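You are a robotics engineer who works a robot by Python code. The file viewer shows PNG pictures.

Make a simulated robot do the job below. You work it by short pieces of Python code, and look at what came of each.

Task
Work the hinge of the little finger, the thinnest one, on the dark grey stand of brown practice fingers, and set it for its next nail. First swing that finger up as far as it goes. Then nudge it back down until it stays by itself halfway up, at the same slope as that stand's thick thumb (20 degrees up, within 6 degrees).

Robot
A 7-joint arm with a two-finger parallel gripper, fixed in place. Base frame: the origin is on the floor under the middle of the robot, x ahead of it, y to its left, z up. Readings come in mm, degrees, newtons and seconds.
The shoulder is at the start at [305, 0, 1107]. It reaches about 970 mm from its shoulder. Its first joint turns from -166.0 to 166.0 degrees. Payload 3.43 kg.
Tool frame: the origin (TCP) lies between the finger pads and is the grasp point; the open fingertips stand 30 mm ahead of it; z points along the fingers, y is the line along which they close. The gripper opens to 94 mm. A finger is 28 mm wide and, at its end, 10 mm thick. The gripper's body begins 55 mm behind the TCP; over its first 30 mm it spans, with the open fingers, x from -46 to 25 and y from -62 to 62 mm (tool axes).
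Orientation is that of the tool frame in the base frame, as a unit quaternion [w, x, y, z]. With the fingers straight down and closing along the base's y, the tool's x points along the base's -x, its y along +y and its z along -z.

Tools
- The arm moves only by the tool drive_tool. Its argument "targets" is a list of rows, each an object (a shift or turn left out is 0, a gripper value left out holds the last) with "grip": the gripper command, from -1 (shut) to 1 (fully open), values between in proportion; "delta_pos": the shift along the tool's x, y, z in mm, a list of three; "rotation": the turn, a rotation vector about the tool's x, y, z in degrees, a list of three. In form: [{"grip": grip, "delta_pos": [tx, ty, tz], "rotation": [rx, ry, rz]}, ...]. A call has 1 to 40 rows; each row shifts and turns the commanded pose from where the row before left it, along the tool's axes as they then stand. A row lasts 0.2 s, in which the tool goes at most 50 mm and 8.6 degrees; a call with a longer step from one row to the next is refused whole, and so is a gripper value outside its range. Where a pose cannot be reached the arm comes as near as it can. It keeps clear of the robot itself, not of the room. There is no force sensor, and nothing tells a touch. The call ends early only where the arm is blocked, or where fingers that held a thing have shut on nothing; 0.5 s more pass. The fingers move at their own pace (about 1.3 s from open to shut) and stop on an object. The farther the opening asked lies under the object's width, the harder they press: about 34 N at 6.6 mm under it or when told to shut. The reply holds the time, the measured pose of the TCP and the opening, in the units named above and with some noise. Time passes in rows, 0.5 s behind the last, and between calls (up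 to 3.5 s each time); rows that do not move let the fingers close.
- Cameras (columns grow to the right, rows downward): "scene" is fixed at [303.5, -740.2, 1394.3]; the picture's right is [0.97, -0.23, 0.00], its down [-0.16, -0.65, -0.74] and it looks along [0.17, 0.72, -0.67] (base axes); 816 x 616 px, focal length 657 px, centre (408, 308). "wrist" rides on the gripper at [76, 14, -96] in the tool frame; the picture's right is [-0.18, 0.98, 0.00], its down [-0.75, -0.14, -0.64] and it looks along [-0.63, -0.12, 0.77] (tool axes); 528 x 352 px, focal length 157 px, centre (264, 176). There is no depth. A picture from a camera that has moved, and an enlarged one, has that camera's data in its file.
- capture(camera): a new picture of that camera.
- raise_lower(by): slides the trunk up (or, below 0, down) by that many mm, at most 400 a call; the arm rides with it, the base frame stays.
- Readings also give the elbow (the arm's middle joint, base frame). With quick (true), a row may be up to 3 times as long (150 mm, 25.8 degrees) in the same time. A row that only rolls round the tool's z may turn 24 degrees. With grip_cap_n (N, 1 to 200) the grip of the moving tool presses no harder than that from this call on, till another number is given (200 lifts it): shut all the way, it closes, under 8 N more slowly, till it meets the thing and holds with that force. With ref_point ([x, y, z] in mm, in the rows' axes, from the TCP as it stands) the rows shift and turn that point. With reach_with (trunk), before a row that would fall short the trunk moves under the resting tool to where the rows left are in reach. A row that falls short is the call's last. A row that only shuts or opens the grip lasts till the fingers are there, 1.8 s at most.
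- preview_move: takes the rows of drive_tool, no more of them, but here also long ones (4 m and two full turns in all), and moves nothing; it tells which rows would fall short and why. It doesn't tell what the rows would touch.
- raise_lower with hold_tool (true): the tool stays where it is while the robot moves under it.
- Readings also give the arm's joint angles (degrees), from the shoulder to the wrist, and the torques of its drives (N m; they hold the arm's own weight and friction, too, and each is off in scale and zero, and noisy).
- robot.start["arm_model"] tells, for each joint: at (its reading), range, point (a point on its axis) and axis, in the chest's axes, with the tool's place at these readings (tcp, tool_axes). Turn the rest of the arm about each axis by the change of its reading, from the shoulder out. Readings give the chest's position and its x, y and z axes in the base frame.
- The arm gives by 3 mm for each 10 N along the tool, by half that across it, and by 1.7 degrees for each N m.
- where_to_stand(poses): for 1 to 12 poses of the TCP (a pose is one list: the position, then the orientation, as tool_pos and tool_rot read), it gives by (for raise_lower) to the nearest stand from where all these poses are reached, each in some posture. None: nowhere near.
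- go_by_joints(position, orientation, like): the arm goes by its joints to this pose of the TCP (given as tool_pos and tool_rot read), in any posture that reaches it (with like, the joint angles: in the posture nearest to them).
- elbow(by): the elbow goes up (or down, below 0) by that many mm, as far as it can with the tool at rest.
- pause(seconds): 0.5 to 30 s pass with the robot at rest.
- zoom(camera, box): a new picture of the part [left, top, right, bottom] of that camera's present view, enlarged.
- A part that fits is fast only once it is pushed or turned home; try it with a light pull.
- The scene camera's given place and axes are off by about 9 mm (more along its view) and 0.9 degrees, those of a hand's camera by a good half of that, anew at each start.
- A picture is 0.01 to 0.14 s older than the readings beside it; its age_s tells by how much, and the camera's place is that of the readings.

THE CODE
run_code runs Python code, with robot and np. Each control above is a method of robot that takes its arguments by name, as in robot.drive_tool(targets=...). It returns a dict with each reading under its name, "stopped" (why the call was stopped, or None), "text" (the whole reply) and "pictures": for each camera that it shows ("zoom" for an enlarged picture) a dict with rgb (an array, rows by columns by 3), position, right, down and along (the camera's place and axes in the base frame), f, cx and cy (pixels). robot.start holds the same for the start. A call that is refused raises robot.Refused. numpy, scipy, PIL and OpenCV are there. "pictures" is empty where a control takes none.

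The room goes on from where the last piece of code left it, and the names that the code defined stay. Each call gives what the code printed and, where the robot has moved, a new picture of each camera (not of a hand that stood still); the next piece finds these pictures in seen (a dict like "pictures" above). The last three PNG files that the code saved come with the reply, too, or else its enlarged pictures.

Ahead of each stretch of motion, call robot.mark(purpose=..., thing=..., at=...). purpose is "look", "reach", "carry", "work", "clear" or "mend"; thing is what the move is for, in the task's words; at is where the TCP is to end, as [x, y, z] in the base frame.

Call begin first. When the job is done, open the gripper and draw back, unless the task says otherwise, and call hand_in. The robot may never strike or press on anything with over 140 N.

Request:
begin()

```text
The code runs in /workdir/runs/start0.
time_s: 0.0
tool_pos: [697.4, 6.4, 1075.8]
tool_rot: [0.001, 0.0, 1.0, 0.0]
gripper_width: 93.8
joint angles: [51.6, 89.2, -59.8, 123.9, 107.3, -115.2, 76.0]
joint torques: [-0.05, 19.1, 7.15, -2.01, 0.02, 0.04, 0.01]
elbow: [579.8, -296.3, 1118.0]
trunk travel left (down, up): [-222.0, 268.0]
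chest position: [306.5, -0.7, 1105.2]
chest axes: [[1.0, 0.0002, -0.0015], [-0.0002, 1.0, 0.0003], [0.0015, -0.0003, 1.0]]
at 0 s; pictures: scene, wrist
```

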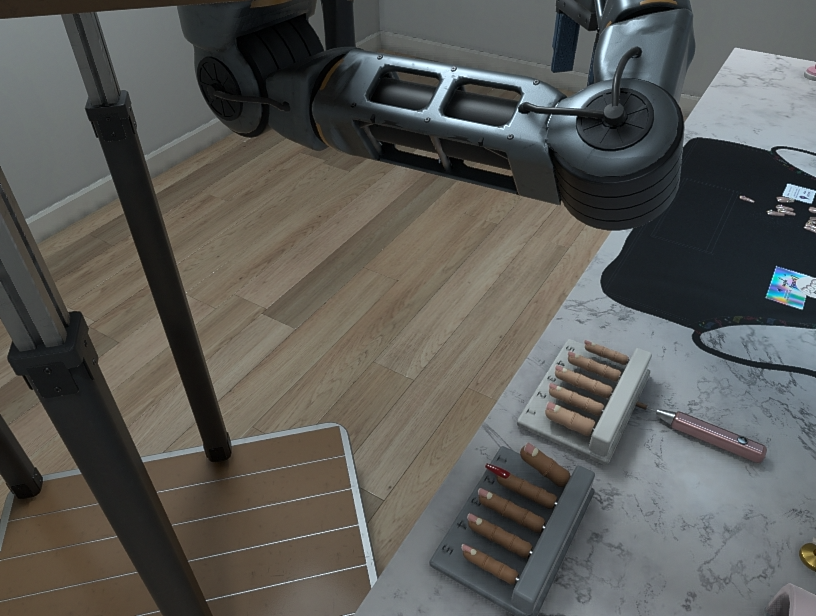

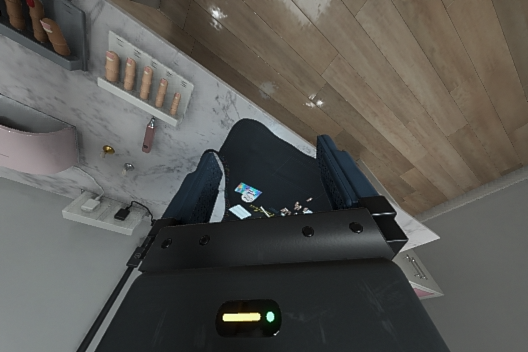

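```python
print(robot.start['text'])
for k,v in robot.start['pictures'].items():
    print(k,{a:b for a,b in v.items() if a!='rgb'})
print(robot.start['arm_model'])
z=robot.zoom(camera='scene',box=[410,420,610,616])
print({a:b for a,b in z['pictures']['zoom'].items() if a!='rgb'}, z['pictures']['zoom']['rgb'].shape)
z2=robot.zoom(camera='scene',box=[435,510,555,610])
z3=robot.zoom(camera='wrist',box=[0,0,200,135])
```

```text
time_s: 0.0
tool_pos: [697.4, 6.4, 1075.8]
tool_rot: [0.001, 0.0, 1.0, 0.0]
gripper_width: 93.8
joint angles: [51.6, 89.2, -59.8, 123.9, 107.3, -115.2, 76.0]
joint torques: [-0.05, 19.1, 7.15, -2.01, 0.02, 0.04, 0.01]
elbow: [579.8, -296.3, 1118.0]
trunk travel left (down, up): [-222.0, 268.0]
chest position: [306.5, -0.7, 1105.2]
chest axes: [[1.0, 0.0002, -0.0015], [-0.0002, 1.0, 0.0003], [0.0015, -0.0003, 1.0]]
scene {'position': array([ 303.5, -740.2, 1394.3]), 'right': array([ 0.9723, -0.2338,  0.    ]), 'down': array([-0.1562, -0.6494, -0.7442]), 'along': array([ 0.174 ,  0.7236, -0.668 ]), 'f': 657.3, 'cx': 408.0, 'cy': 308.0, 'age_s': 0.052}
wrist {'position': array([ 621.4,   19.7, 1173.7]), 'right': array([1.835e-01, 9.830e-01, 2.000e-04]), 'down': array([ 0.7543, -0.1409,  0.6412]), 'along': array([ 0.6304, -0.1175, -0.7674]), 'f': 156.8, 'cx': 264.0, 'cy': 176.0, 'age_s': 0.046}
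{'at': [51.59, 89.23, -59.76, 123.92, 107.3, -115.16, 76.01], 'range': [[-164.0, 164.0], [-84.0, 124.0], [-147.0, 147.0], [2.0, 147.0], [-164.0, 164.0], [-115.0, 115.0], [-172.0, 172.0]], 'point': [[-1.8, 0.3, 101.3], [-1.7, 0.3, 1.3], [73.4, -94.4, -0.2], [275.1, -294.5, 16.1], [335.0, -207.9, 75.3], [387.9, 5.4, 178.7], [388.1, 5.4, 108.7]], 'axis': [[0.0015, -0.0003, -1.0], [-0.7835, -0.6213, -0.001], [0.6213, -0.7835, -0.0122], [-0.3888, -0.3218, 0.8633], [0.2178, 0.8784, 0.4255], [0.9703, -0.2418, 0.0023], [0.0023, -0.0002, -1.0]], 'slides': [False, False, False, False, False, False, False], 'tcp': [388.4, 5.4, -26.3], 'tool_axes': [[-1.0, 0.0, -0.0023], [0.0, 1.0, -0.0002], [0.0023, -0.0002, -1.0]]}
{'position': array([ 303.5, -740.2, 1394.3]), 'right': array([ 0.9723, -0.2338,  0.    ]), 'down': array([-0.1562, -0.6494, -0.7442]), 'along': array([ 0.174 ,  0.7236, -0.668 ]), 'f': 2065.7, 'cx': 87.4, 'cy': -352.0, 'age_s': 0.052} (616, 816, 3)
at 0 s; pictures: 002_zoom.png, 003_zoom.png, 004_zoom.png
```

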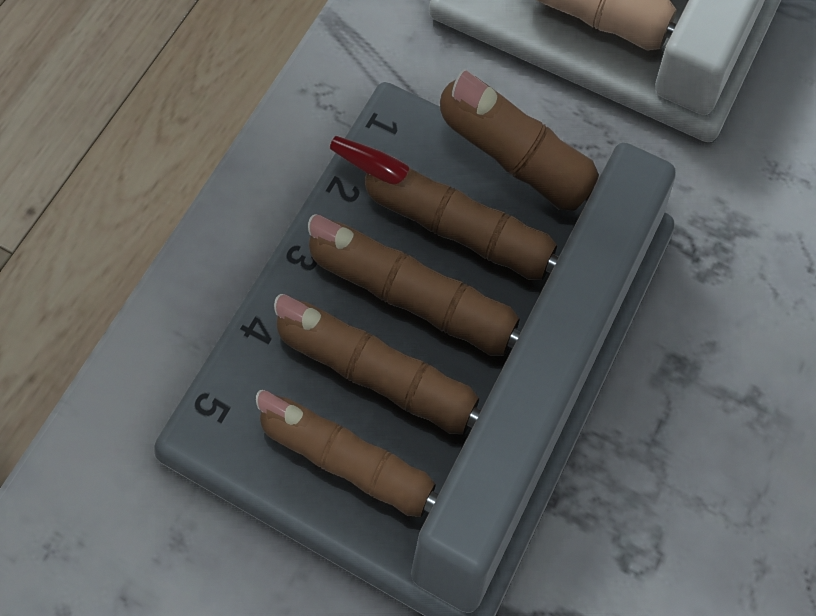

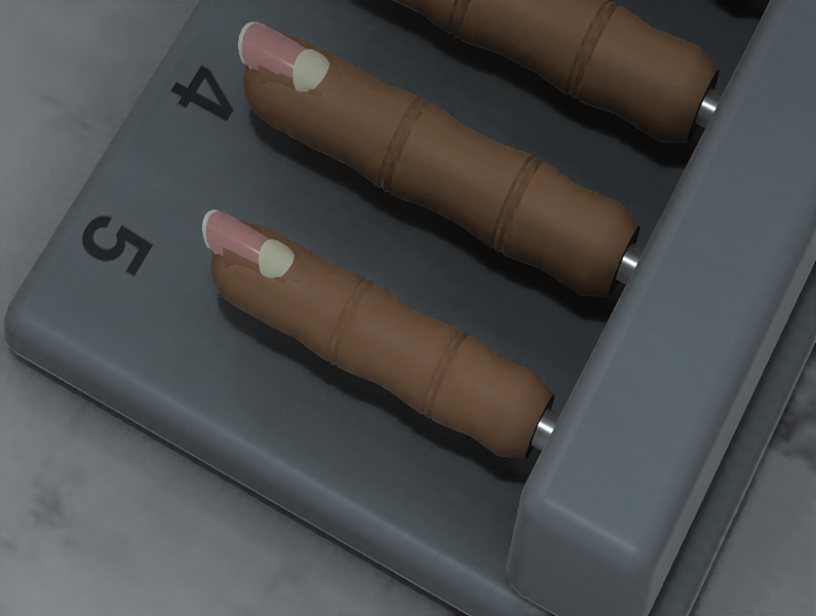

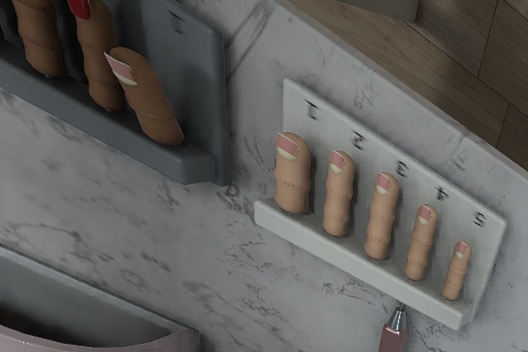

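```python
from PIL import Image, ImageDraw
def ray(p,u,v):
    d=p['along']+p['right']*(u-p['cx'])/p['f']+p['down']*(v-p['cy'])/p['f']
    return np.array(p['position'],float), d/np.linalg.norm(d)
def proj(p,X):
    d=np.array(X,float)-p['position']
    return np.array([p['cx']+p['f']*d@p['right']/(d@p['along']), p['cy']+p['f']*d@p['down']/(d@p['along'])])
def tri(*rs):
    A=np.zeros((3,3));b=np.zeros(3)
    for o,d in rs:
        M=np.eye(3)-np.outer(d,d);A+=M;b+=M@o
    X=np.linalg.solve(A,b)
    return X,[round(float(np.linalg.norm(np.cross(X-o,d))),1) for o,d in rs]
def onz(p,u,v,z):
    o,d=ray(p,u,v);return o+d*(z-o[2])/d[2]
S1=z['pictures']['zoom'];S2=z2['pictures']['zoom'];W1=z3['pictures']['zoom']
S3=robot.zoom(camera='scene',box=[500,325,700,476])['pictures']['zoom']
W2=robot.zoom(camera='wrist',box=[0,0,120,80])['pictures']['zoom']
print(tri(ray(S1,486,101),ray(W1,128,80)))
print(tri(ray(S1,386,84),ray(W1,222,34)))
print(tri(ray(S1,672,166),ray(W1,186,182)))
```

```text
(array([ 535.75677144, -352.86887805,  795.30761265]), [3.7, 3.7])
(array([ 518.7245113 , -306.09783459,  749.03069231]), [5.3, 5.3])
(array([ 591.71372706, -384.68609007,  781.69101961]), [5.5, 5.5])
at 0 s; pictures: 005_zoom.png, 006_zoom.png
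```

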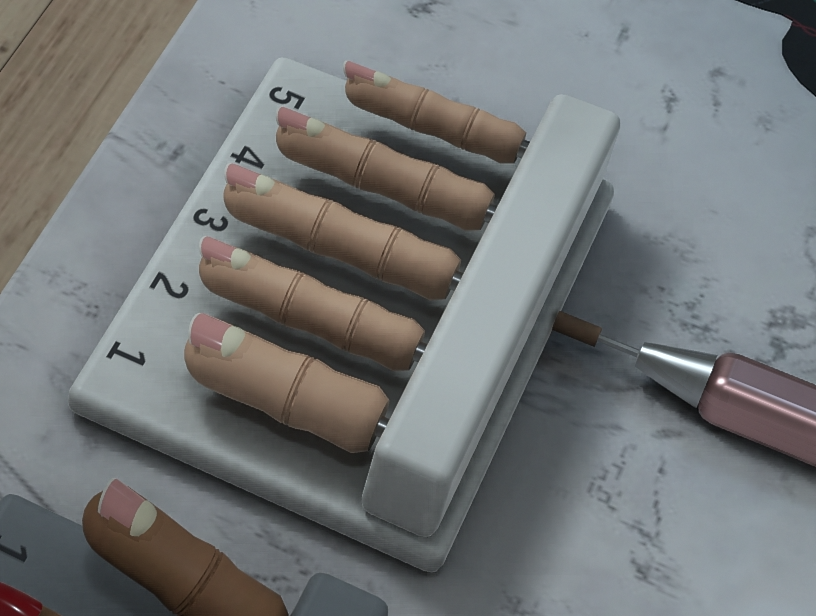

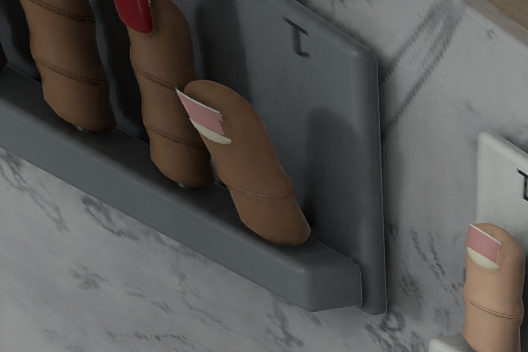

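```python
np.set_printoptions(precision=1,suppress=True)
for a,b in [((231,343),(287,153)),((241,259),(339,170)),((264,185),(383,192)),((315,128),(424,221)),((382,79),(461,255)),((72,397),(286,80)),((281,59),(506,220)),((618,116),(459,322))]:
    print(tri(ray(S3,*a),ray(W1,*b)))
print()
for zz in [750,758]:
  for n,uv in dict(c5=(157,450),c1=(386,84),c1b=(674,218)).items():
    print(n,onz(S1,*uv,zz))
for zz in [775,785]:
  for n,uv in dict(a=(420,535),b=(478,563),c=(621,143),d=(675,166)).items():
    print(n,onz(S1,*uv,zz))
for zz in [765,770]:
  for n,uv in dict(h5=(432,502),h4=(475,418),h3=(514,339),h2=(553,264),t5=(261,420),t4=(277,325)).items():
    print(n,onz(S1,*uv,zz))
```

```text
(array([ 589.4, -291. ,  779.9]), [4.5, 4.5])
(array([ 606.1, -260.3,  778.3]), [4.4, 4.4])
(array([ 625.2, -234.8,  779.2]), [3.8, 3.8])
(array([ 650.7, -215.1,  778.3]), [4.4, 4.4])
(array([ 681.3, -199.1,  777.2]), [4.7, 4.7])
(array([ 548.2, -278.1,  751.6]), [4.5, 4.5])
(array([ 667. , -158.4,  750.7]), [6.1, 6.1])
(array([ 740.5, -234.7,  779.3]), [8.9, 8.9])

c5 [ 401.9 -428.1  750. ]
c1 [ 523.4 -308.6  750. ]
c1b [ 603.8 -387.6  750. ]
c5 [ 400.7 -431.9  758. ]
c1 [ 520.7 -313.9  758. ]
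c1b [ 600.  -391.9  758. ]
a [ 468.7 -484.9  775. ]
b [ 482.7 -497.   775. ]
c [ 587.2 -368.8  775. ]
d [ 601.6 -382.   775. ]
a [ 466.1 -489.   785. ]
b [ 479.8 -500.9  785. ]
c [ 582.6 -374.8  785. ]
d [ 596.8 -387.8  785. ]
h5 [ 478.7 -471.8  765. ]
h4 [ 502.  -448.9  765. ]
h3 [ 524.9 -425.8  765. ]
h2 [ 548.6 -402.7  765. ]
t5 [ 434.8 -433.4  765. ]
t4 [ 449.8 -402.5  765. ]
h5 [ 477.3 -473.9  770. ]
h4 [ 500.4 -451.2  770. ]
h3 [ 523.1 -428.3  770. ]
h2 [ 546.6 -405.4  770. ]
t5 [ 433.7 -435.8  770. ]
t4 [ 448.7 -405.2  770. ]
at 0 s; pictures: none, as the robot has not moved
```

```python
from scipy.spatial.transform import Rotation as Rot, Slerp
def q2R(q): return Rot.from_quat([q[1],q[2],q[3],q[0]]).as_matrix()
def R2q(R):
    q=Rot.from_matrix(R).as_quat();return [float(q[3]),float(q[0]),float(q[1]),float(q[2])]
up=np.array([0,0,1.])
def frame(yaw,tilt):
    f=np.array([np.cos(np.radians(yaw)),np.sin(np.radians(yaw)),0]);t=np.radians(tilt)
    zt=-up*np.cos(t)-f*np.sin(t);xt=f*np.cos(t)-up*np.sin(t)
    return np.column_stack([xt,np.cross(zt,xt),zt])
def rows_from(poses,p0,R0,grip=None):
    rows=[];p,R=np.array(p0,float),R0
    for P,Q in poses:
        r=dict(delta_pos=[float(x) for x in R.T@(P-p)],rotation=[float(x) for x in np.degrees(Rot.from_matrix(R.T@Q).as_rotvec())])
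        if grip is not None:r['grip']=float(grip)
        rows.append(r);p,R=P,Q
    return rows
def line(p0,R0,p1,R1,n,ease=True):
    sl=Slerp([0,1],Rot.from_matrix([R0,R1]));out=[]
    for i in range(1,n+1):
        s=i/n
        if ease:s=0.5*s+0.5*(1-np.cos(np.pi*s))/2
        s=min(s,1)
        out.append((np.array(p0)*(1-s)+np.array(p1)*s,sl(s).as_matrix()))
    return out
p0=np.array(robot.start['tool_pos']);R0=q2R(robot.start['tool_rot'])
yaw=134.5
Rg=frame(yaw,20)
G=np.array([440,-438,765.])
ph=G-Rg[:,2]*125
print(ph,R2q(Rg))
rows=rows_from(line(p0,R0,ph,Rg,16),p0,R0,grip=-0.45)
print(robot.preview_move(targets=rows)['text'])
print(robot.where_to_stand(poses=[list(ph)+R2q(Rg),list(G-Rg[:,2]*25)+R2q(Rg),[455,-452,822]+R2q(frame(yaw,-25))])['text'])
a=robot.zoom(camera='wrist',box=[140,100,420,287])
b=robot.zoom(camera='scene',box=[520,0,720,150])
```

```text
[ 410.  -407.5  882.5] [0.16013851817324642, 0.38083595319474756, 0.9081906667364527, -0.0671516537720601]
would fall short: row 9, 13, 14, 15, 16 (row 9: joint 4 at its end (1 is at the shoulder); short by 45.0 mm and 4.0 degrees; another posture of the arm reaches the last pose; with reach_with the robot looks for a place from which the rows are in reach)
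by: 100.0
at 0 s; pictures: scene, wrist, 009_zoom.png, 010_zoom.png
```

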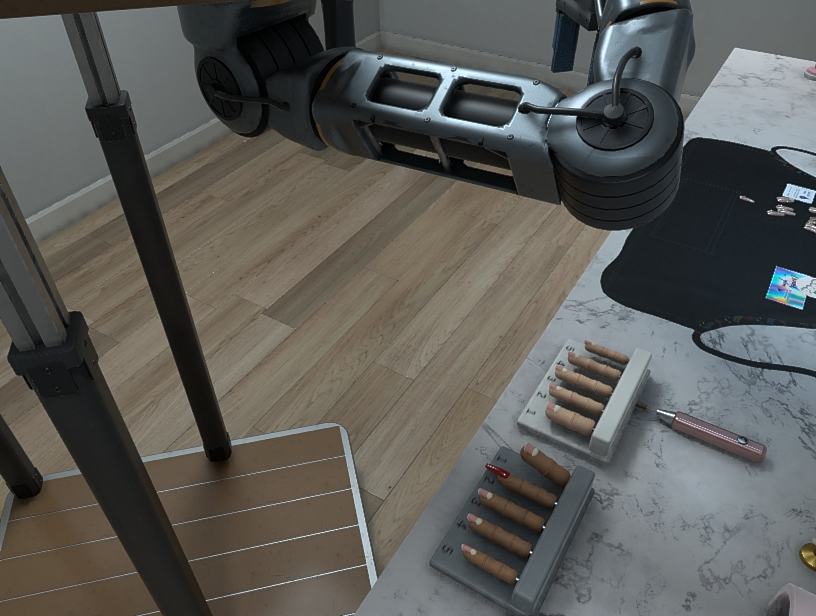

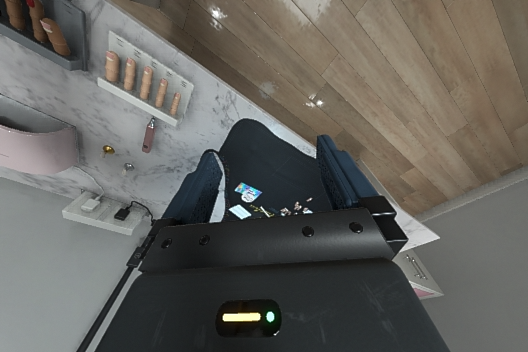

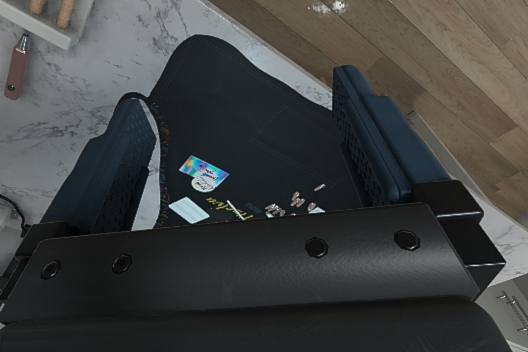

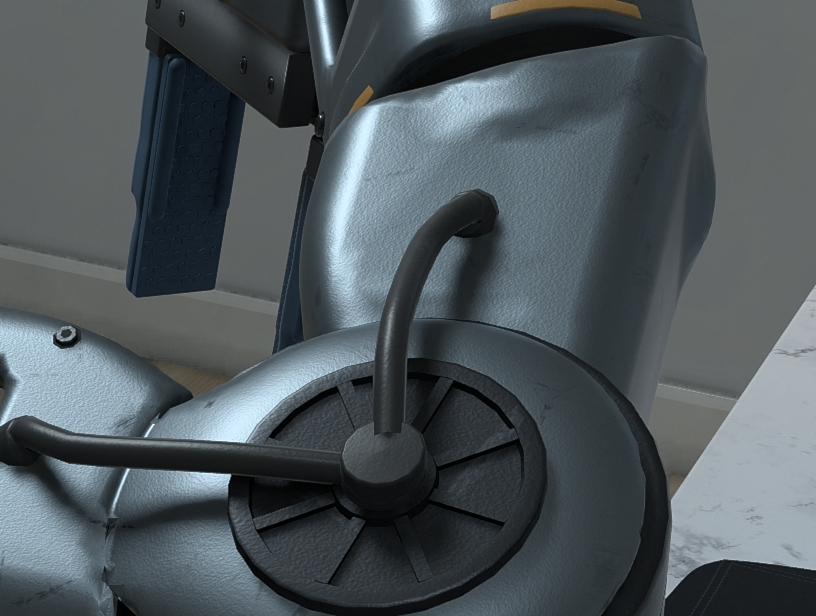

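```python
from scipy.optimize import least_squares
AM=robot.start['arm_model'];q0=np.array(AM['at']);lim=np.array(AM['range'])
print([k for k in robot.start.keys()])
chest0=np.array([306.5,-0.7,1105.2])
def fk(q,chest=chest0):
    R=np.eye(3);t=np.zeros(3);pts=[]
    for i in range(7):
        a=np.array(AM['axis'][i]);a/=np.linalg.norm(a);p=np.array(AM['point'][i])
        pts.append(R@p+t+chest)
        Ri=Rot.from_rotvec(a*np.radians(q[i]-q0[i])).as_matrix()
        t=t+R@(p-Ri@p);R=R@Ri
    return R@np.array(AM['tcp'])+t+chest,R@np.array(AM['tool_axes']).T,np.array(pts)
print(fk(q0))
def ik(P,Q,qs,chest=chest0,w=0.02):
    def res(q):
        p,R,_=fk(q,chest)
        m=(q-lim.mean(1))/(lim[:,1]-lim[:,0])*2
        return np.r_[p-P,np.degrees(Rot.from_matrix(R@Q.T).as_rotvec())*3,w*(q-qs),0.6*m**6]
    s=least_squares(res,np.clip(qs,lim[:,0]+.01,lim[:,1]-.01),bounds=(lim[:,0],lim[:,1]))
    return s.x,np.linalg.norm(s.fun[:6])
for dz in [0,100,200]:
    q=q0.copy();print('dz',dz)
    ch=chest0+[0,0,dz]
    path=line(p0+[0,0,dz],R0,ph,Rg,8)+line(ph,Rg,G-Rg[:,2]*25,Rg,2)+line(G-Rg[:,2]*25,Rg,np.array([455,-452,822.]),frame(yaw,-25),3)
    for P,Q in path:
        q,e=ik(P,Q,q,ch);print(P,q,round(e,1),fk(q,ch)[2][3])
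```

```text
['stopped', 'text', 'time_s', 'tool_pos', 'tool_rot', 'gripper_width', 'joint angles', 'joint torques', 'elbow', 'trunk travel left (down, up)', 'chest position', 'chest axes', 'pictures', 'arm_model']
(array([ 694.9,    4.7, 1078.9]), array([[-1.,  0.,  0.],
       [ 0.,  1., -0.],
       [-0., -0., -1.]]), array([[ 304.7,   -0.4, 1206.5],
       [ 304.8,   -0.4, 1106.5],
       [ 379.9,  -95.1, 1105. ],
       [ 581.6, -295.2, 1121.3],
       [ 641.5, -208.6, 1180.5],
       [ 694.4,    4.7, 1283.9],
       [ 694.6,    4.7, 1213.9]]))
dz 0
[ 674.   -27.3 1060. ] [  61.4   93.8  -64.8  129.5  107.8 -106.7   75. ] 0.0 [ 527.8 -335.2 1150.3]
[ 640.4  -75.6 1037.5] [  73.1   94.9  -67.3  136.6  106.  -101.9   74.6] 0.0 [ 455.3 -372.7 1156.4]
[ 599.2 -135.1 1009.7] [ 87.5  93.6 -69.9 143.2 101.3 -98.6  72.1] 0.0 [ 358.9 -399.5 1145.4]
[ 553.7 -200.6  979.1] [103.6  90.5 -74.1 147.   93.9 -96.1  65.8] 0.9 [ 246.5 -400.5 1120.6]
[ 508.3 -266.   948.6] [119.1  86.8 -79.5 147.   85.3 -92.8  56.7] 1.4 [ 142.5 -370.7 1091. ]
[ 467.  -325.5  920.8] [131.2  83.9 -84.8 144.1  77.7 -88.4  48.3] 0.0 [  70.2 -327.7 1066.8]
[ 433.5 -373.8  898.2] [138.6  81.6 -88.3 139.5  73.  -84.2  42. ] 0.0 [  31.6 -293.2 1048.8]
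[ 410.  -407.5  882.5] [142.5  80.2 -90.3 135.4  70.6 -81.   38.2] 0.0 [  13.7 -272.8 1037.4]
[ 422.  -419.7  835.5] [140.9  77.  -96.2 131.8  64.1 -78.2  37.5] 0.0 [  26.  -277.6 1011.2]
[ 434.  -431.9  788.5] [ 139.    73.8 -101.2  127.3   58.6  -75.    36.6] 0.0 [  39.9 -281.6  986.3]
[ 440.1 -437.8  798.3] [130.8  78.4 -98.5 120.2  71.6 -83.2  36.2] 0.0 [  77.3 -323.5 1019.4]
[ 448.9 -446.1  812.2] [120.   83.4 -98.2 107.2  87.8 -94.2  33.6] 0.0 [ 139.  -365.8 1054.4]
[ 455. -452.  822.] [ 112.4   87.2 -101.5   96.9   98.4 -100.6   30.6] 0.0 [ 187.2 -386.6 1078.7]
dz 100
[ 674.   -27.3 1151.9] [  61.5   93.   -65.7  130.   106.8 -106.5   75.1] 0.0 [ 527.8 -335.9 1244.3]
[ 640.4  -75.6 1117.7] [  73.3   93.2  -69.8  137.8  103.2 -101.2   74.8] 0.0 [ 455.2 -374.3 1242.5]
[ 599.2 -135.1 1075.5] [ 87.9  90.9 -75.4 144.8  95.5 -97.3  72.4] 0.0 [ 357.7 -401.2 1223.2]
[ 553.7 -200.6 1029.1] [103.9  86.2 -82.8 147.   85.7 -95.   64.8] 6.4 [ 246.  -400.1 1185. ]
[ 508.3 -266.   982.7] [120.3  82.8 -91.9 147.   73.2 -89.2  55.9] 2.7 [ 137.  -364.9 1155. ]
[ 467.  -325.5  940.6] [132.5  80.6 -99.4 142.9  64.1 -82.   48. ] 0.0 [  65.7 -318.7 1134.1]
[ 433.5 -373.8  906.4] [ 139.5   78.9 -103.9  136.8   59.6  -75.4   42.4] 0.0 [  30.4 -284.8 1119.8]
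[ 410.  -407.5  882.5] [ 142.9   78.  -106.3  131.7   57.7  -70.4   39.2] 0.0 [  15.2 -266.4 1111.4]
[ 422.  -419.7  835.5] [ 140.5   74.5 -110.6  126.2   52.8  -67.4   38.6] 0.0 [  31.5 -273.  1085.1]
[ 434.  -431.9  788.5] [ 138.1   70.8 -113.8  119.8   49.   -64.1   37.6] 0.0 [  49.9 -277.9 1059.1]
[ 440.1 -437.8  798.3] [ 129.6   74.4 -110.1  113.8   63.2  -73.3   35.7] 0.0 [  88.1 -319.9 1085.2]
[ 448.9 -446.1  812.2] [ 118.5   77.4 -107.   101.5   80.1  -86.5   31.4] 0.0 [ 151.3 -361.4 1107.3]
[ 455. -452.  822.] [ 110.7   79.2 -107.6   90.9   90.3  -95.1   27.9] 0.0 [ 200.8 -381.6 1119.5]
dz 200
[ 674.   -27.3 1243.7] [  61.6   92.2  -66.5  130.6  105.7 -106.2   75.2] 0.0 [ 527.7 -336.6 1338.2]
[ 640.4  -75.6 1197.8] [  73.5   91.4  -72.5  138.8  100.1 -100.6   75. ] 0.0 [ 454.8 -375.6 1328.5]
[ 599.2 -135.1 1141.3] [ 88.3  88.3 -81.2 145.8  89.3 -96.   72.5] 0.0 [ 355.7 -401.8 1301.1]
[ 553.7 -200.6 1079.1] [104.7  84.  -92.7 147.   76.2 -91.4  64.4] 6.4 [ 240.8 -397.5 1262.4]
[ 508.3 -266.  1016.9] [ 120.9   81.4 -105.2  145.6   60.6  -82.9   56.7] 0.0 [ 133.6 -360.1 1235.7]
[ 467.  -325.5  960.4] [ 131.7   79.4 -113.5  138.5   52.1  -73.2   49.6] 0.0 [  70.6 -317.8 1216.6]
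[ 433.5 -373.8  914.5] [ 137.5   77.4 -118.   130.4   48.1  -64.9   45.1] 0.0 [  41.4 -288.7 1200.6]
[ 410.  -407.5  882.5] [ 140.1   75.9 -120.1  123.7   46.7  -59.1   42.5] 0.0 [  30.6 -273.6 1188.9]
[ 422.  -419.7  835.5] [ 137.5   71.5 -122.3  116.6   43.7  -56.2   41.4] 0.0 [  50.7 -278.2 1158.4]
[ 434.  -431.9  788.5] [ 134.8   66.9 -123.5  108.7   41.6  -53.1   39.7] 0.0 [  73.3 -280.4 1128.5]
[ 440.1 -437.8  798.3] [ 126.6   69.7 -119.3  103.7   57.2  -63.    35.2] 0.0 [ 111.2 -318.7 1148.8]
[ 448.9 -446.1  812.2] [ 115.7   71.1 -114.3   91.9   74.7  -78.2   28.3] 0.0 [ 174.4 -354.7 1160.8]
[ 455. -452.  822.] [ 107.6   71.4 -112.6   80.7   84.3  -88.6   23.5] 0.0 [ 225.4 -370.7 1163.9]
at 0 s; pictures: none, as the robot has not moved
```

```python
def curve(p0,R0,pm,p1,R1,n):
    sl=Slerp([0,1],Rot.from_matrix([R0,R1]));out=[]
    for i in range(1,n+1):
        s=i/n;s=min(1,0.5*s+0.5*(1-np.cos(np.pi*s))/2)
        out.append(((1-s)**2*np.array(p0)+2*s*(1-s)*np.array(pm)+s*s*np.array(p1),sl(s).as_matrix()))
    return out
def arc(P,Q,H,ax,angs):
    out=[]
    for a in angs:
        R=Rot.from_rotvec(ax*np.radians(a)).as_matrix();out.append((H+R@(P-H),R@Q))
    return out
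f=np.array([np.cos(np.radians(yaw)),np.sin(np.radians(yaw)),0]);ax=np.cross(f,up)
H=np.array([478,-473,767.])
for tilt in [15,10,5,0,-5]:
    Rg=frame(yaw,tilt);G=H+f*46-up*5
    ph=G-Rg[:,2]*130;pg=G-Rg[:,2]*30
    path=curve(p0,R0,[680,-320,1030],ph,Rg,18)+line(ph,Rg,pg,Rg,4)+arc(pg,Rg,H,ax,np.arange(5,50,5))
    print(tilt,robot.preview_move(targets=rows_from(path,p0,R0,-0.45))['text'])
    print('   ',robot.where_to_stand(poses=[list(map(float,P))+R2q(Q) for P,Q in [path[17],path[21],path[-1]]])['text'])
```

```text
15 would fall short: row 15, 16, 17, 18, 19, 20, 21, 22 (row 15: the arm would meet the robot's body; short by 10.0 mm and 1.0 degrees; another posture of the arm reaches the last pose; with reach_with the robot looks for a place from which the rows are in reach)
    by: 200.0
10 would fall short: row 16, 17, 18, 20, 21, 22 (row 16: the arm would meet the robot's body; short by 17.0 mm and 1.0 degrees; another posture of the arm reaches the last pose; with reach_with the robot looks for a place from which the rows are in reach)
    by: -100.0
5 would fall short: row 17, 18, 20, 21, 22 (row 17: the arm would meet the robot's body; short by 21.0 mm and 2.0 degrees; another posture of the arm reaches the last pose; with reach_with the robot looks for a place from which the rows are in reach)
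    by: -100.0
0 would fall short: row 18, 19, 20, 21, 22 (row 18: the arm would meet the robot's body; short by 17.0 mm and 1.0 degrees; another posture of the arm reaches the last pose; with reach_with the robot looks for a place from which the rows are in reach)
    by: -100.0
-5 every row is in reach
    by: -100.0
at 0 s; pictures: scene, wrist
```

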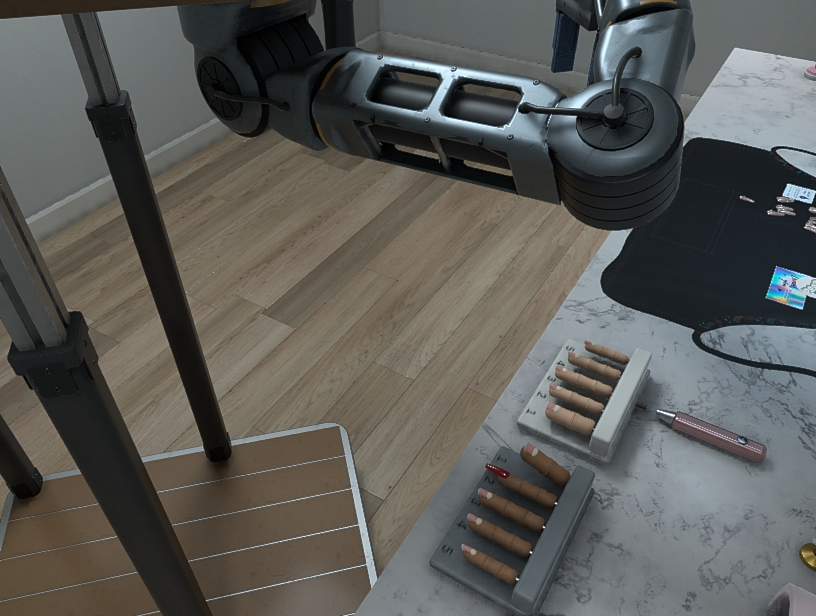

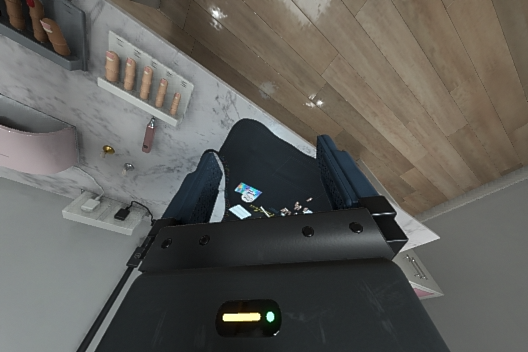

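```python
FL=robot.zoom(camera='wrist',box=[160,135,280,215])['pictures']['zoom']
FR=robot.zoom(camera='wrist',box=[280,125,400,205])['pictures']['zoom']
LP=robot.zoom(camera='wrist',box=[0,80,180,200])['pictures']['zoom']
for P,s in [(FL,-1),(FR,1)]:
    for x in (14,-14):
        for y in (46.9,56.9):
            print(s,x,y,proj(P,p0+R0@np.array([x,s*y,30])))
print(R0.T@(FL['position']-p0))
```

```text
-1 14 46.9 [229.1  52.6]
-1 14 56.9 [184.4  60.4]
-1 -14 46.9 [275.8 156.6]
-1 -14 56.9 [235.6 162.8]
1 14 46.9 [159.3  17.7]
1 14 56.9 [212.6   8.5]
1 -14 46.9 [156.  138.5]
1 -14 56.9 [203.  131.3]
[ 75.8  13.3 -98.1]
at 0 s; pictures: 023_zoom.png, 024_zoom.png, 025_zoom.png
```

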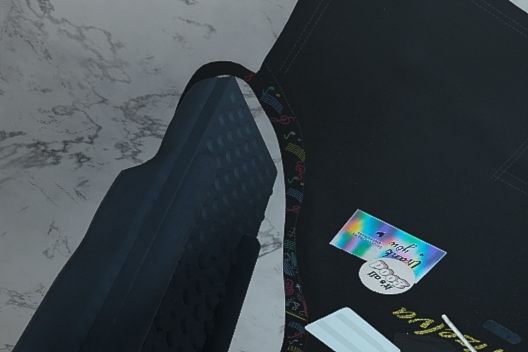

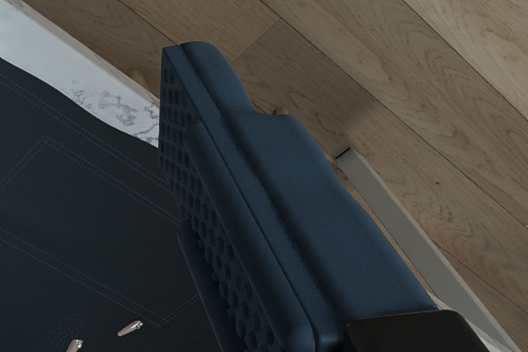

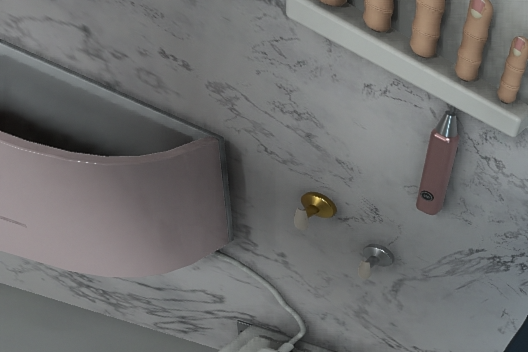

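```python
tilt=-7
Rg=frame(yaw,tilt);G=H+f*46-up*5;pg=G-Rg[:,2]*30
pA=pg+ax*95-Rg[:,2]*95
pB=pg-Rg[:,2]*42
path=curve(p0,R0,[690,-260,1020],pA,Rg,16)
full=path+line(pA,Rg,pB,Rg,4)+line(pB,Rg,pg,Rg,3)+arc(pg,Rg,H,ax,np.arange(5,55,5))
print(pA,pB,pg,robot.preview_move(targets=rows_from(full,p0,R0,-0.54))['text'])
pv=robot.preview_move(targets=rows_from(path,p0,R0,-0.54))['text']
if 'every row' in pv:
    robot.mark(purpose='reach',thing='little finger on the dark grey stand',at=[float(x) for x in pg])
    rA=robot.drive_tool(targets=rows_from(path,p0,R0,-0.54));print(rA['text'])
else: print(pv)
```

```text
[ 524.2 -384.5  886.1] [ 451.9 -446.4  833.5] [ 448.3 -442.8  791.8] every row is in reach
time_s: 3.7
tool_pos: [522.2, -387.8, 885.1]
tool_rot: [-0.057, 0.386, 0.921, 0.023]
gripper_width: 21.7
joint angles: [113.7, 87.2, -91.0, 116.8, 92.3, -95.0, 48.8]
joint torques: [-0.54, 19.9, 8.98, 0.15, 0.22, -0.17, 0.03]
elbow: [179.6, -382.2, 1089.7]
joints allow a turn about the tool's z of: [120.0, -220.0]
trunk travel left (down, up): [-222.0, 268.0]
chest position: [306.1, -0.4, 1108.2]
chest axes: [[1.0, 0.0001, -0.0011], [-0.0001, 1.0, 0.0009], [0.0011, -0.0009, 1.0]]
at 4 s; pictures: scene, wrist
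```

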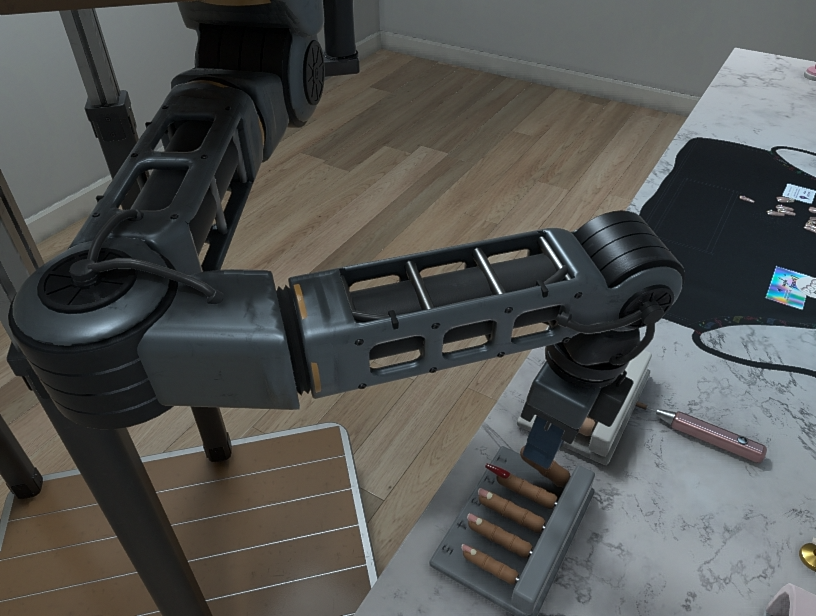

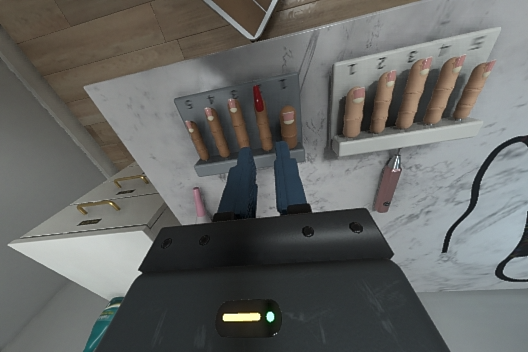

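```python
def big(P,name,k=2):
    im=Image.fromarray(P['rgb']);im=im.resize((im.width*k,im.height*k),Image.LANCZOS)
    a=(255*(np.asarray(im)/255.)**0.75).astype(np.uint8);Image.fromarray(a).save(name)
    Q=dict(P);Q['rgb']=a;Q['f']=P['f']*k;Q['cx']=P['cx']*k;Q['cy']=P['cy']*k;return Q
r=robot.zoom(camera='wrist',box=[155,65,335,185]);print(r['text']);A1=big(r['pictures']['zoom'],'A1.png')
A2=big(robot.zoom(camera='wrist',box=[160,110,262,178])['pictures']['zoom'],'A2.png')
SA=big(robot.zoom(camera='scene',box=[470,380,610,486])['pictures']['zoom'],'SA.png',1)
for P in (A1,A2,seen['wrist']):print(P['position'],P['along']*1000,P['right']*1000)
```

```text
2.93 times; it has an f, cx and cy of its own
[ 487.1 -330.9  990.7] [ 289.  -463.8 -837.4] [829.2 558.4 -23.2]
[ 487.1 -330.9  990.7] [ 289.  -463.8 -837.4] [829.2 558.4 -23.2]
[ 487.1 -330.9  990.7] [ 289.  -463.8 -837.4] [829.2 558.4 -23.2]
at 4 s; pictures: A1.png, A2.png, SA.png
```

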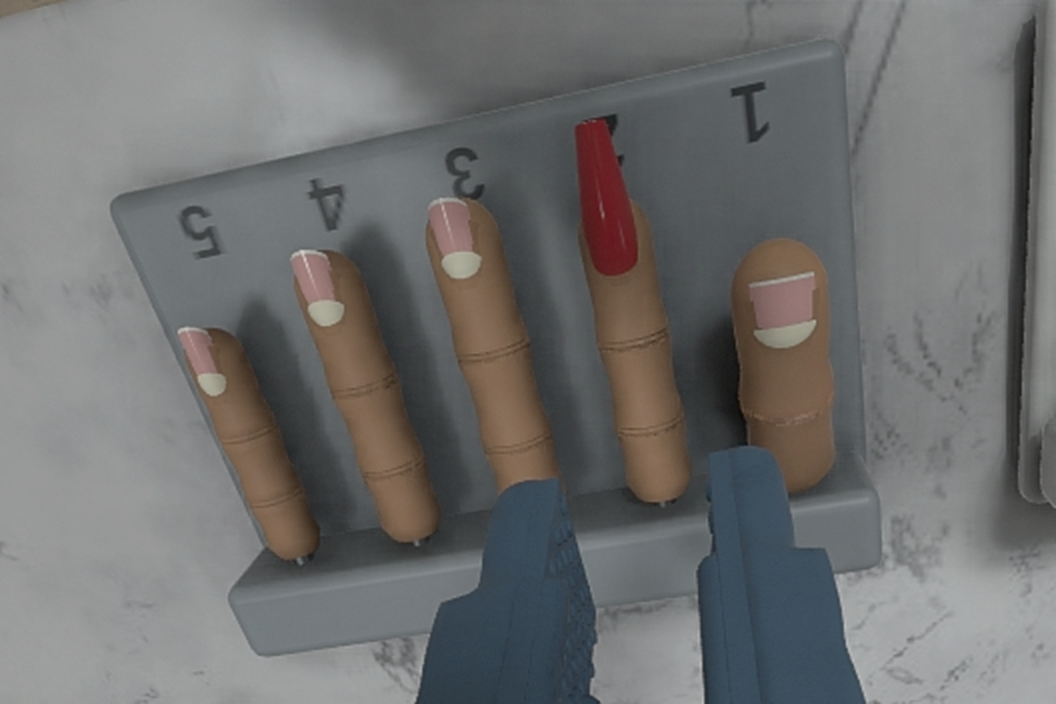

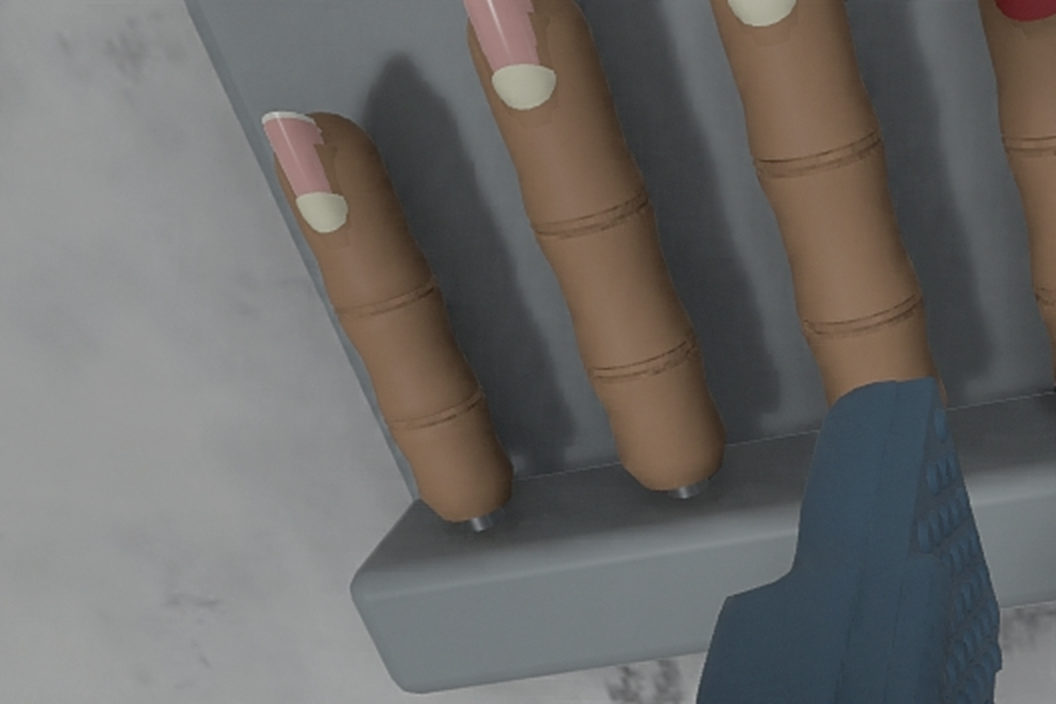

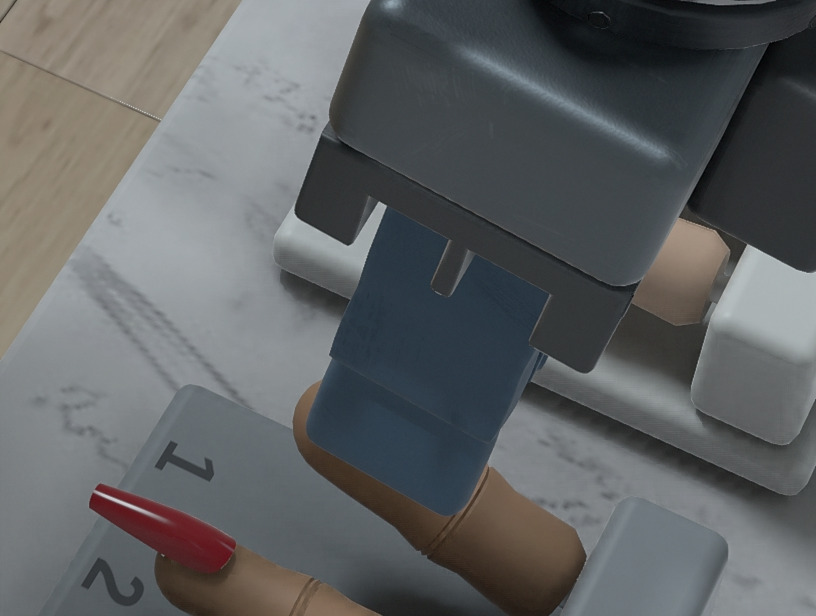

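```python
def camR(P):
    M=np.column_stack([P['right'],P['down'],P['along']]);U,_,V=np.linalg.svd(M);return U@V
Rc=np.diag([-1,1,-1.]).T@camR(robot.start['pictures']['wrist']);tc=np.array([76,14,-96.])
def toolof(P):
    R=camR(P)@Rc.T;return P['position']-R@tc,R
print(toolof(W1)[0],p0,toolof(A1)[0],rA['tool_pos'],pA,fk(np.array(rA['joint angles']),np.array(rA['chest position']))[0])
print(np.degrees(Rot.from_matrix(Rg.T@toolof(A1)[1]).as_rotvec()),np.degrees(Rot.from_matrix(Rg.T@q2R(rA['tool_rot'])).as_rotvec()))
obs=[] # (view, picture, name, u, v, sigma px)
def add(view,P,d,s=2.5):
    for n,(u,v) in d.items():obs.append((view,P,n,u,v,s))
add('s',S1,dict(l1=(486,101),l3=(344,238),l4=(311,318),l5=(294,414),red=(333,143),p2=(555,265),n1=(458,80),n3=(312,221)),2)
add('s',S2,dict(l5=(276,258),l4=(311,69),n5=(207,222),n4=(245,37),p5=(549,433),p4=(632,268)),3)
add('s',S3,dict(w1=(231,343),w2=(241,259),w3=(264,185),w4=(315,128),w5=(382,79)),2)
add('0',W1,dict(w1=(287,153),w2=(339,170),w3=(383,192),w4=(424,221),w5=(461,255)),2)
add('0',W2,dict(l1=(211,134),w1=(483,261)),3)
add('A',A1,dict(l1=(785,334),l3=(461,264),l4=(325,312),red=(591,121),p2=(662,504),n1=(782,277),n3=(447,200)),2.5)
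add('A',A2,dict(l5=(321,211),l4=(524,86),n5=(286,115),p5=(482,525),p4=(688,492)),3)
add('A',seen['wrist'],dict(w1=(358,100),w2=(390,83),w3=(425,70),w4=(457,68),w5=(487,73)),1.5)
# own fingertip corners: (view,P,sx,sy,opening,outer,u,v)
fo=[('0',FL,1,-1,93.8,0,234,77),('0',FL,-1,-1,93.8,0,277,173),('0',FR,1,1,93.8,0,162,47),('0',FR,-1,1,93.8,0,159,160),
    ('A',A1,1,-1,21.7,0,558,479),('A',A1,1,1,21.7,0,710,453),('sA',SA,1,-1,21.7,1,303,438),('sA',SA,-1,-1,21.7,1,460,522)]
tools={'0':toolof(W1),'A':toolof(A1)}
def solve():
    names=sorted({o[2] for o in obs});views=sorted(tools)
    X0=np.array([tri(*[ray(o[1],o[3],o[4]) for o in obs if o[2]==n])[0] for n in names])
    nv=len(views)
    def tool(x,v):
        e=x[13+6*views.index(v):][:6];p,R=tools[v];return p+e[:3],R@Rot.from_rotvec(np.radians(e[3:])).as_matrix()
    def cam(x,v,P):
        if v[0]=='s':pos=P['position']+x[:3];R=camR(P)@Rot.from_rotvec(np.radians(x[3:6])).as_matrix()
        else:
            p,Rt=tool(x,v) if v in views else toolof(P);pos=p+Rt@(tc+x[6:9]);R=Rt@Rc@Rot.from_rotvec(np.radians(x[9:12])).as_matrix()
        Q=dict(P);Q.update(position=pos,right=R[:,0],down=R[:,1],along=R[:,2]);return Q
    def res(x):
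        X=x[13+6*nv:].reshape(-1,3);r=[x[:3]/7,x[3:6]/0.6,x[6:9]/3.5,x[9:12]/0.35,[(x[12]-13.5)/0.7]]
        e=x[13:13+6*nv].reshape(-1,6);r+=[(e[:,:3]/0.8).ravel(),(e[:,3:]/0.15).ravel()]
        for v,P,n,u,w,s in obs:r.append((proj(cam(x,v,P),X[names.index(n)])-[u,w])/s)
        for v,P,sx,sy,op,out,u,w in fo:
            p,R=tool(x,v[-1]);r.append((proj(cam(x,v,P),p+R@np.array([sx*x[12],sy*(op/2+9*out),30]))-[u,w])/(5 if out else 2))
        return np.concatenate(r)
    x0=np.r_[np.zeros(12),13.5,np.zeros(6*nv),X0.ravel()]
    s=least_squares(res,x0,loss='soft_l1');x=s.x
    print('cost',s.cost,'n',len(s.fun),'scene',x[:6],'wrist',x[6:12],'hw',x[12]);print(x[13:13+6*nv].reshape(-1,6))
    C=np.linalg.inv(s.jac.T@s.jac);sd=np.sqrt(np.diag(C))[13+6*nv:].reshape(-1,3)
    PT=dict(zip(names,x[13+6*nv:].reshape(-1,3)))
    for n,d in zip(names,sd):print(n,PT[n],d)
    return PT,(lambda v,P:cam(x,v,P)),(lambda v:tool(x,v))
PT,cam,toolc=solve()
for a,b in [('p5','n5'),('p4','n4'),('p5','p2'),('l5','n5')]:
    d=PT[b]-PT[a];print(a,b,d,np.degrees(np.arctan2(d[1],d[0])))
print(tri(ray(cam('s',S1),211,408),ray(cam('A',A1),199,232)),tri(ray(cam('s',S1),382,127),ray(cam('A',A1),752,113)),tri(ray(cam('s',S1),257,330),ray(cam('A',A1),328,203)))
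```

```text
[ 697.4    5.7 1077.7] [ 697.4    6.4 1075.8] [ 521.8 -386.4  886.3] [522.2, -387.8, 885.1] [ 524.2 -384.5  886.1] [ 520.2 -386.   886.5]
[ 0.1 -0.1  0.1] [ 0.1  0.  -0. ]
cost 11.437946486929766 n 127 scene [-0.2  6.2  0.2 -0.1 -0.6 -0.1] wrist [ 3.5  0.6  0.9  0.1 -0.4 -0.5] hw 13.432272359336276
[[ 0.1 -0.3  0.3  0.1  0.  -0. ]
 [-0.1  0.2 -0.3 -0.   0.  -0. ]]
code10:45: RuntimeWarning: invalid value encountered in sqrt
  C=np.linalg.inv(s.jac.T@s.jac);sd=np.sqrt(np.diag(C))[13+6*nv:].reshape(-1,3)
l1 [ 529.  -353.1  804.6] [1.  1.  1.6]
l3 [ 469.2 -382.6  787.5] [1.  1.1 1.8]
l4 [ 449.7 -407.9  787.2] [1.  1.1 1.6]
l5 [ 434.4 -437.6  786.3] [1.1 1.2 1.7]
n1 [ 521.2 -345.   808.4] [1.  1.  1.7]
n3 [ 461.1 -373.7  786.9] [1.  1.1 1.8]
n4 [ 336.  -654.7 1250.3] [nan nan nan]
n5 [ 426.1 -428.9  785.2] [1.1 1.2 1.8]
p2 [ 535.7 -405.   781.6] [1.1 1.1 1.8]
p4 [ 491.1 -449.5  780.4] [1.1 1.2 1.7]
p5 [ 468.6 -472.   780.3] [1.1 1.3 1.8]
red [ 477.6 -345.7  786.8] [1.  1.1 1.9]
w1 [ 582.2 -290.9  788.1] [1.2 1.3 1.6]
w2 [ 598.4 -260.2  785.9] [1.2 1.4 1.8]
w3 [ 616.9 -234.1  786.4] [1.3 1.5 1.9]
w4 [ 642.2 -214.7  785.7] [1.4 1.6 2. ]
w5 [ 672.3 -198.9  784.9] [1.5 1.7 2.1]
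p5 n5 [-42.6  43.1   4.9] 134.63112346276836
p4 n4 [-155.1 -205.1  469.9] -127.08957431589242
p5 p2 [67.1 67.1  1.2] 45.013044017880304
l5 n5 [-8.4  8.7 -1.1] 133.8595775240211
(array([ 414.1, -417.8,  762.7]), [0.3, 0.3]) (array([ 504.3, -327.2,  761.7]), [0.1, 0.1]) (array([ 436.4, -395. ,  763.1]), [0.2, 0.2])
at 4 s; pictures: none, as the robot has not moved
```

```python
obs=[o for o in obs if o[2]!='n4']
cp,cR=np.array([521.7,-386.4,886.0]),Rg.copy()
yaw=134.9;f=np.array([np.cos(np.radians(yaw)),np.sin(np.radians(yaw)),0]);ax=np.cross(f,up)
H=np.array([468.6,-471.8,779.7])+f*1.5
Rg=frame(yaw,-7);G=H+f*42-up*9;pg=G-Rg[:,2]*30;pB=pg-Rg[:,2]*34
def go(path,grip=None,**k):
    global cp,cR
    rows=rows_from(path,cp,cR,grip)
    pv=robot.preview_move(targets=rows)['text']
    if 'every row' not in pv: print('NOT MOVED',pv);return None
    r=robot.drive_tool(targets=rows,**k);cp,cR=path[-1];print('cmd',cp,'stopped',r['stopped']);print(r['text']);return r
robot.mark(purpose='reach',thing='little finger on the dark grey stand',at=[float(x) for x in pg])
rB=go(curve(cp,cR,pB-Rg[:,2]*40+ax*15,pB,Rg,7))
B1=big(robot.zoom(camera='wrist',box=[200,70,380,190])['pictures']['zoom'],'B1.png')
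B2=big(robot.zoom(camera='wrist',box=[210,100,330,180])['pictures']['zoom'],'B2.png')
print(toolof(B1)[0])
```

```text
cmd [ 443.4 -446.5  834.2] stopped None
time_s: 6.1
tool_pos: [445.5, -446.6, 838.0]
tool_rot: [-0.057, 0.381, 0.922, 0.023]
gripper_width: 21.7
joint angles: [123.0, 84.9, -95.6, 111.6, 87.1, -92.5, 34.0]
joint torques: [0.26, 20.88, 9.07, 0.99, 0.2, -0.19, 0.01]
elbow: [119.6, -356.8, 1070.5]
joints allow a turn about the tool's z of: [110.0, -200.0]
trunk travel left (down, up): [-222.0, 268.0]
chest position: [305.7, -1.6, 1106.1]
chest axes: [[1.0, 0.0, -0.001], [0.0, 1.0, 0.0008], [0.001, -0.0008, 1.0]]
[ 445.3 -445.6  839.1]
at 6 s; pictures: scene, wrist, B1.png, B2.png
```

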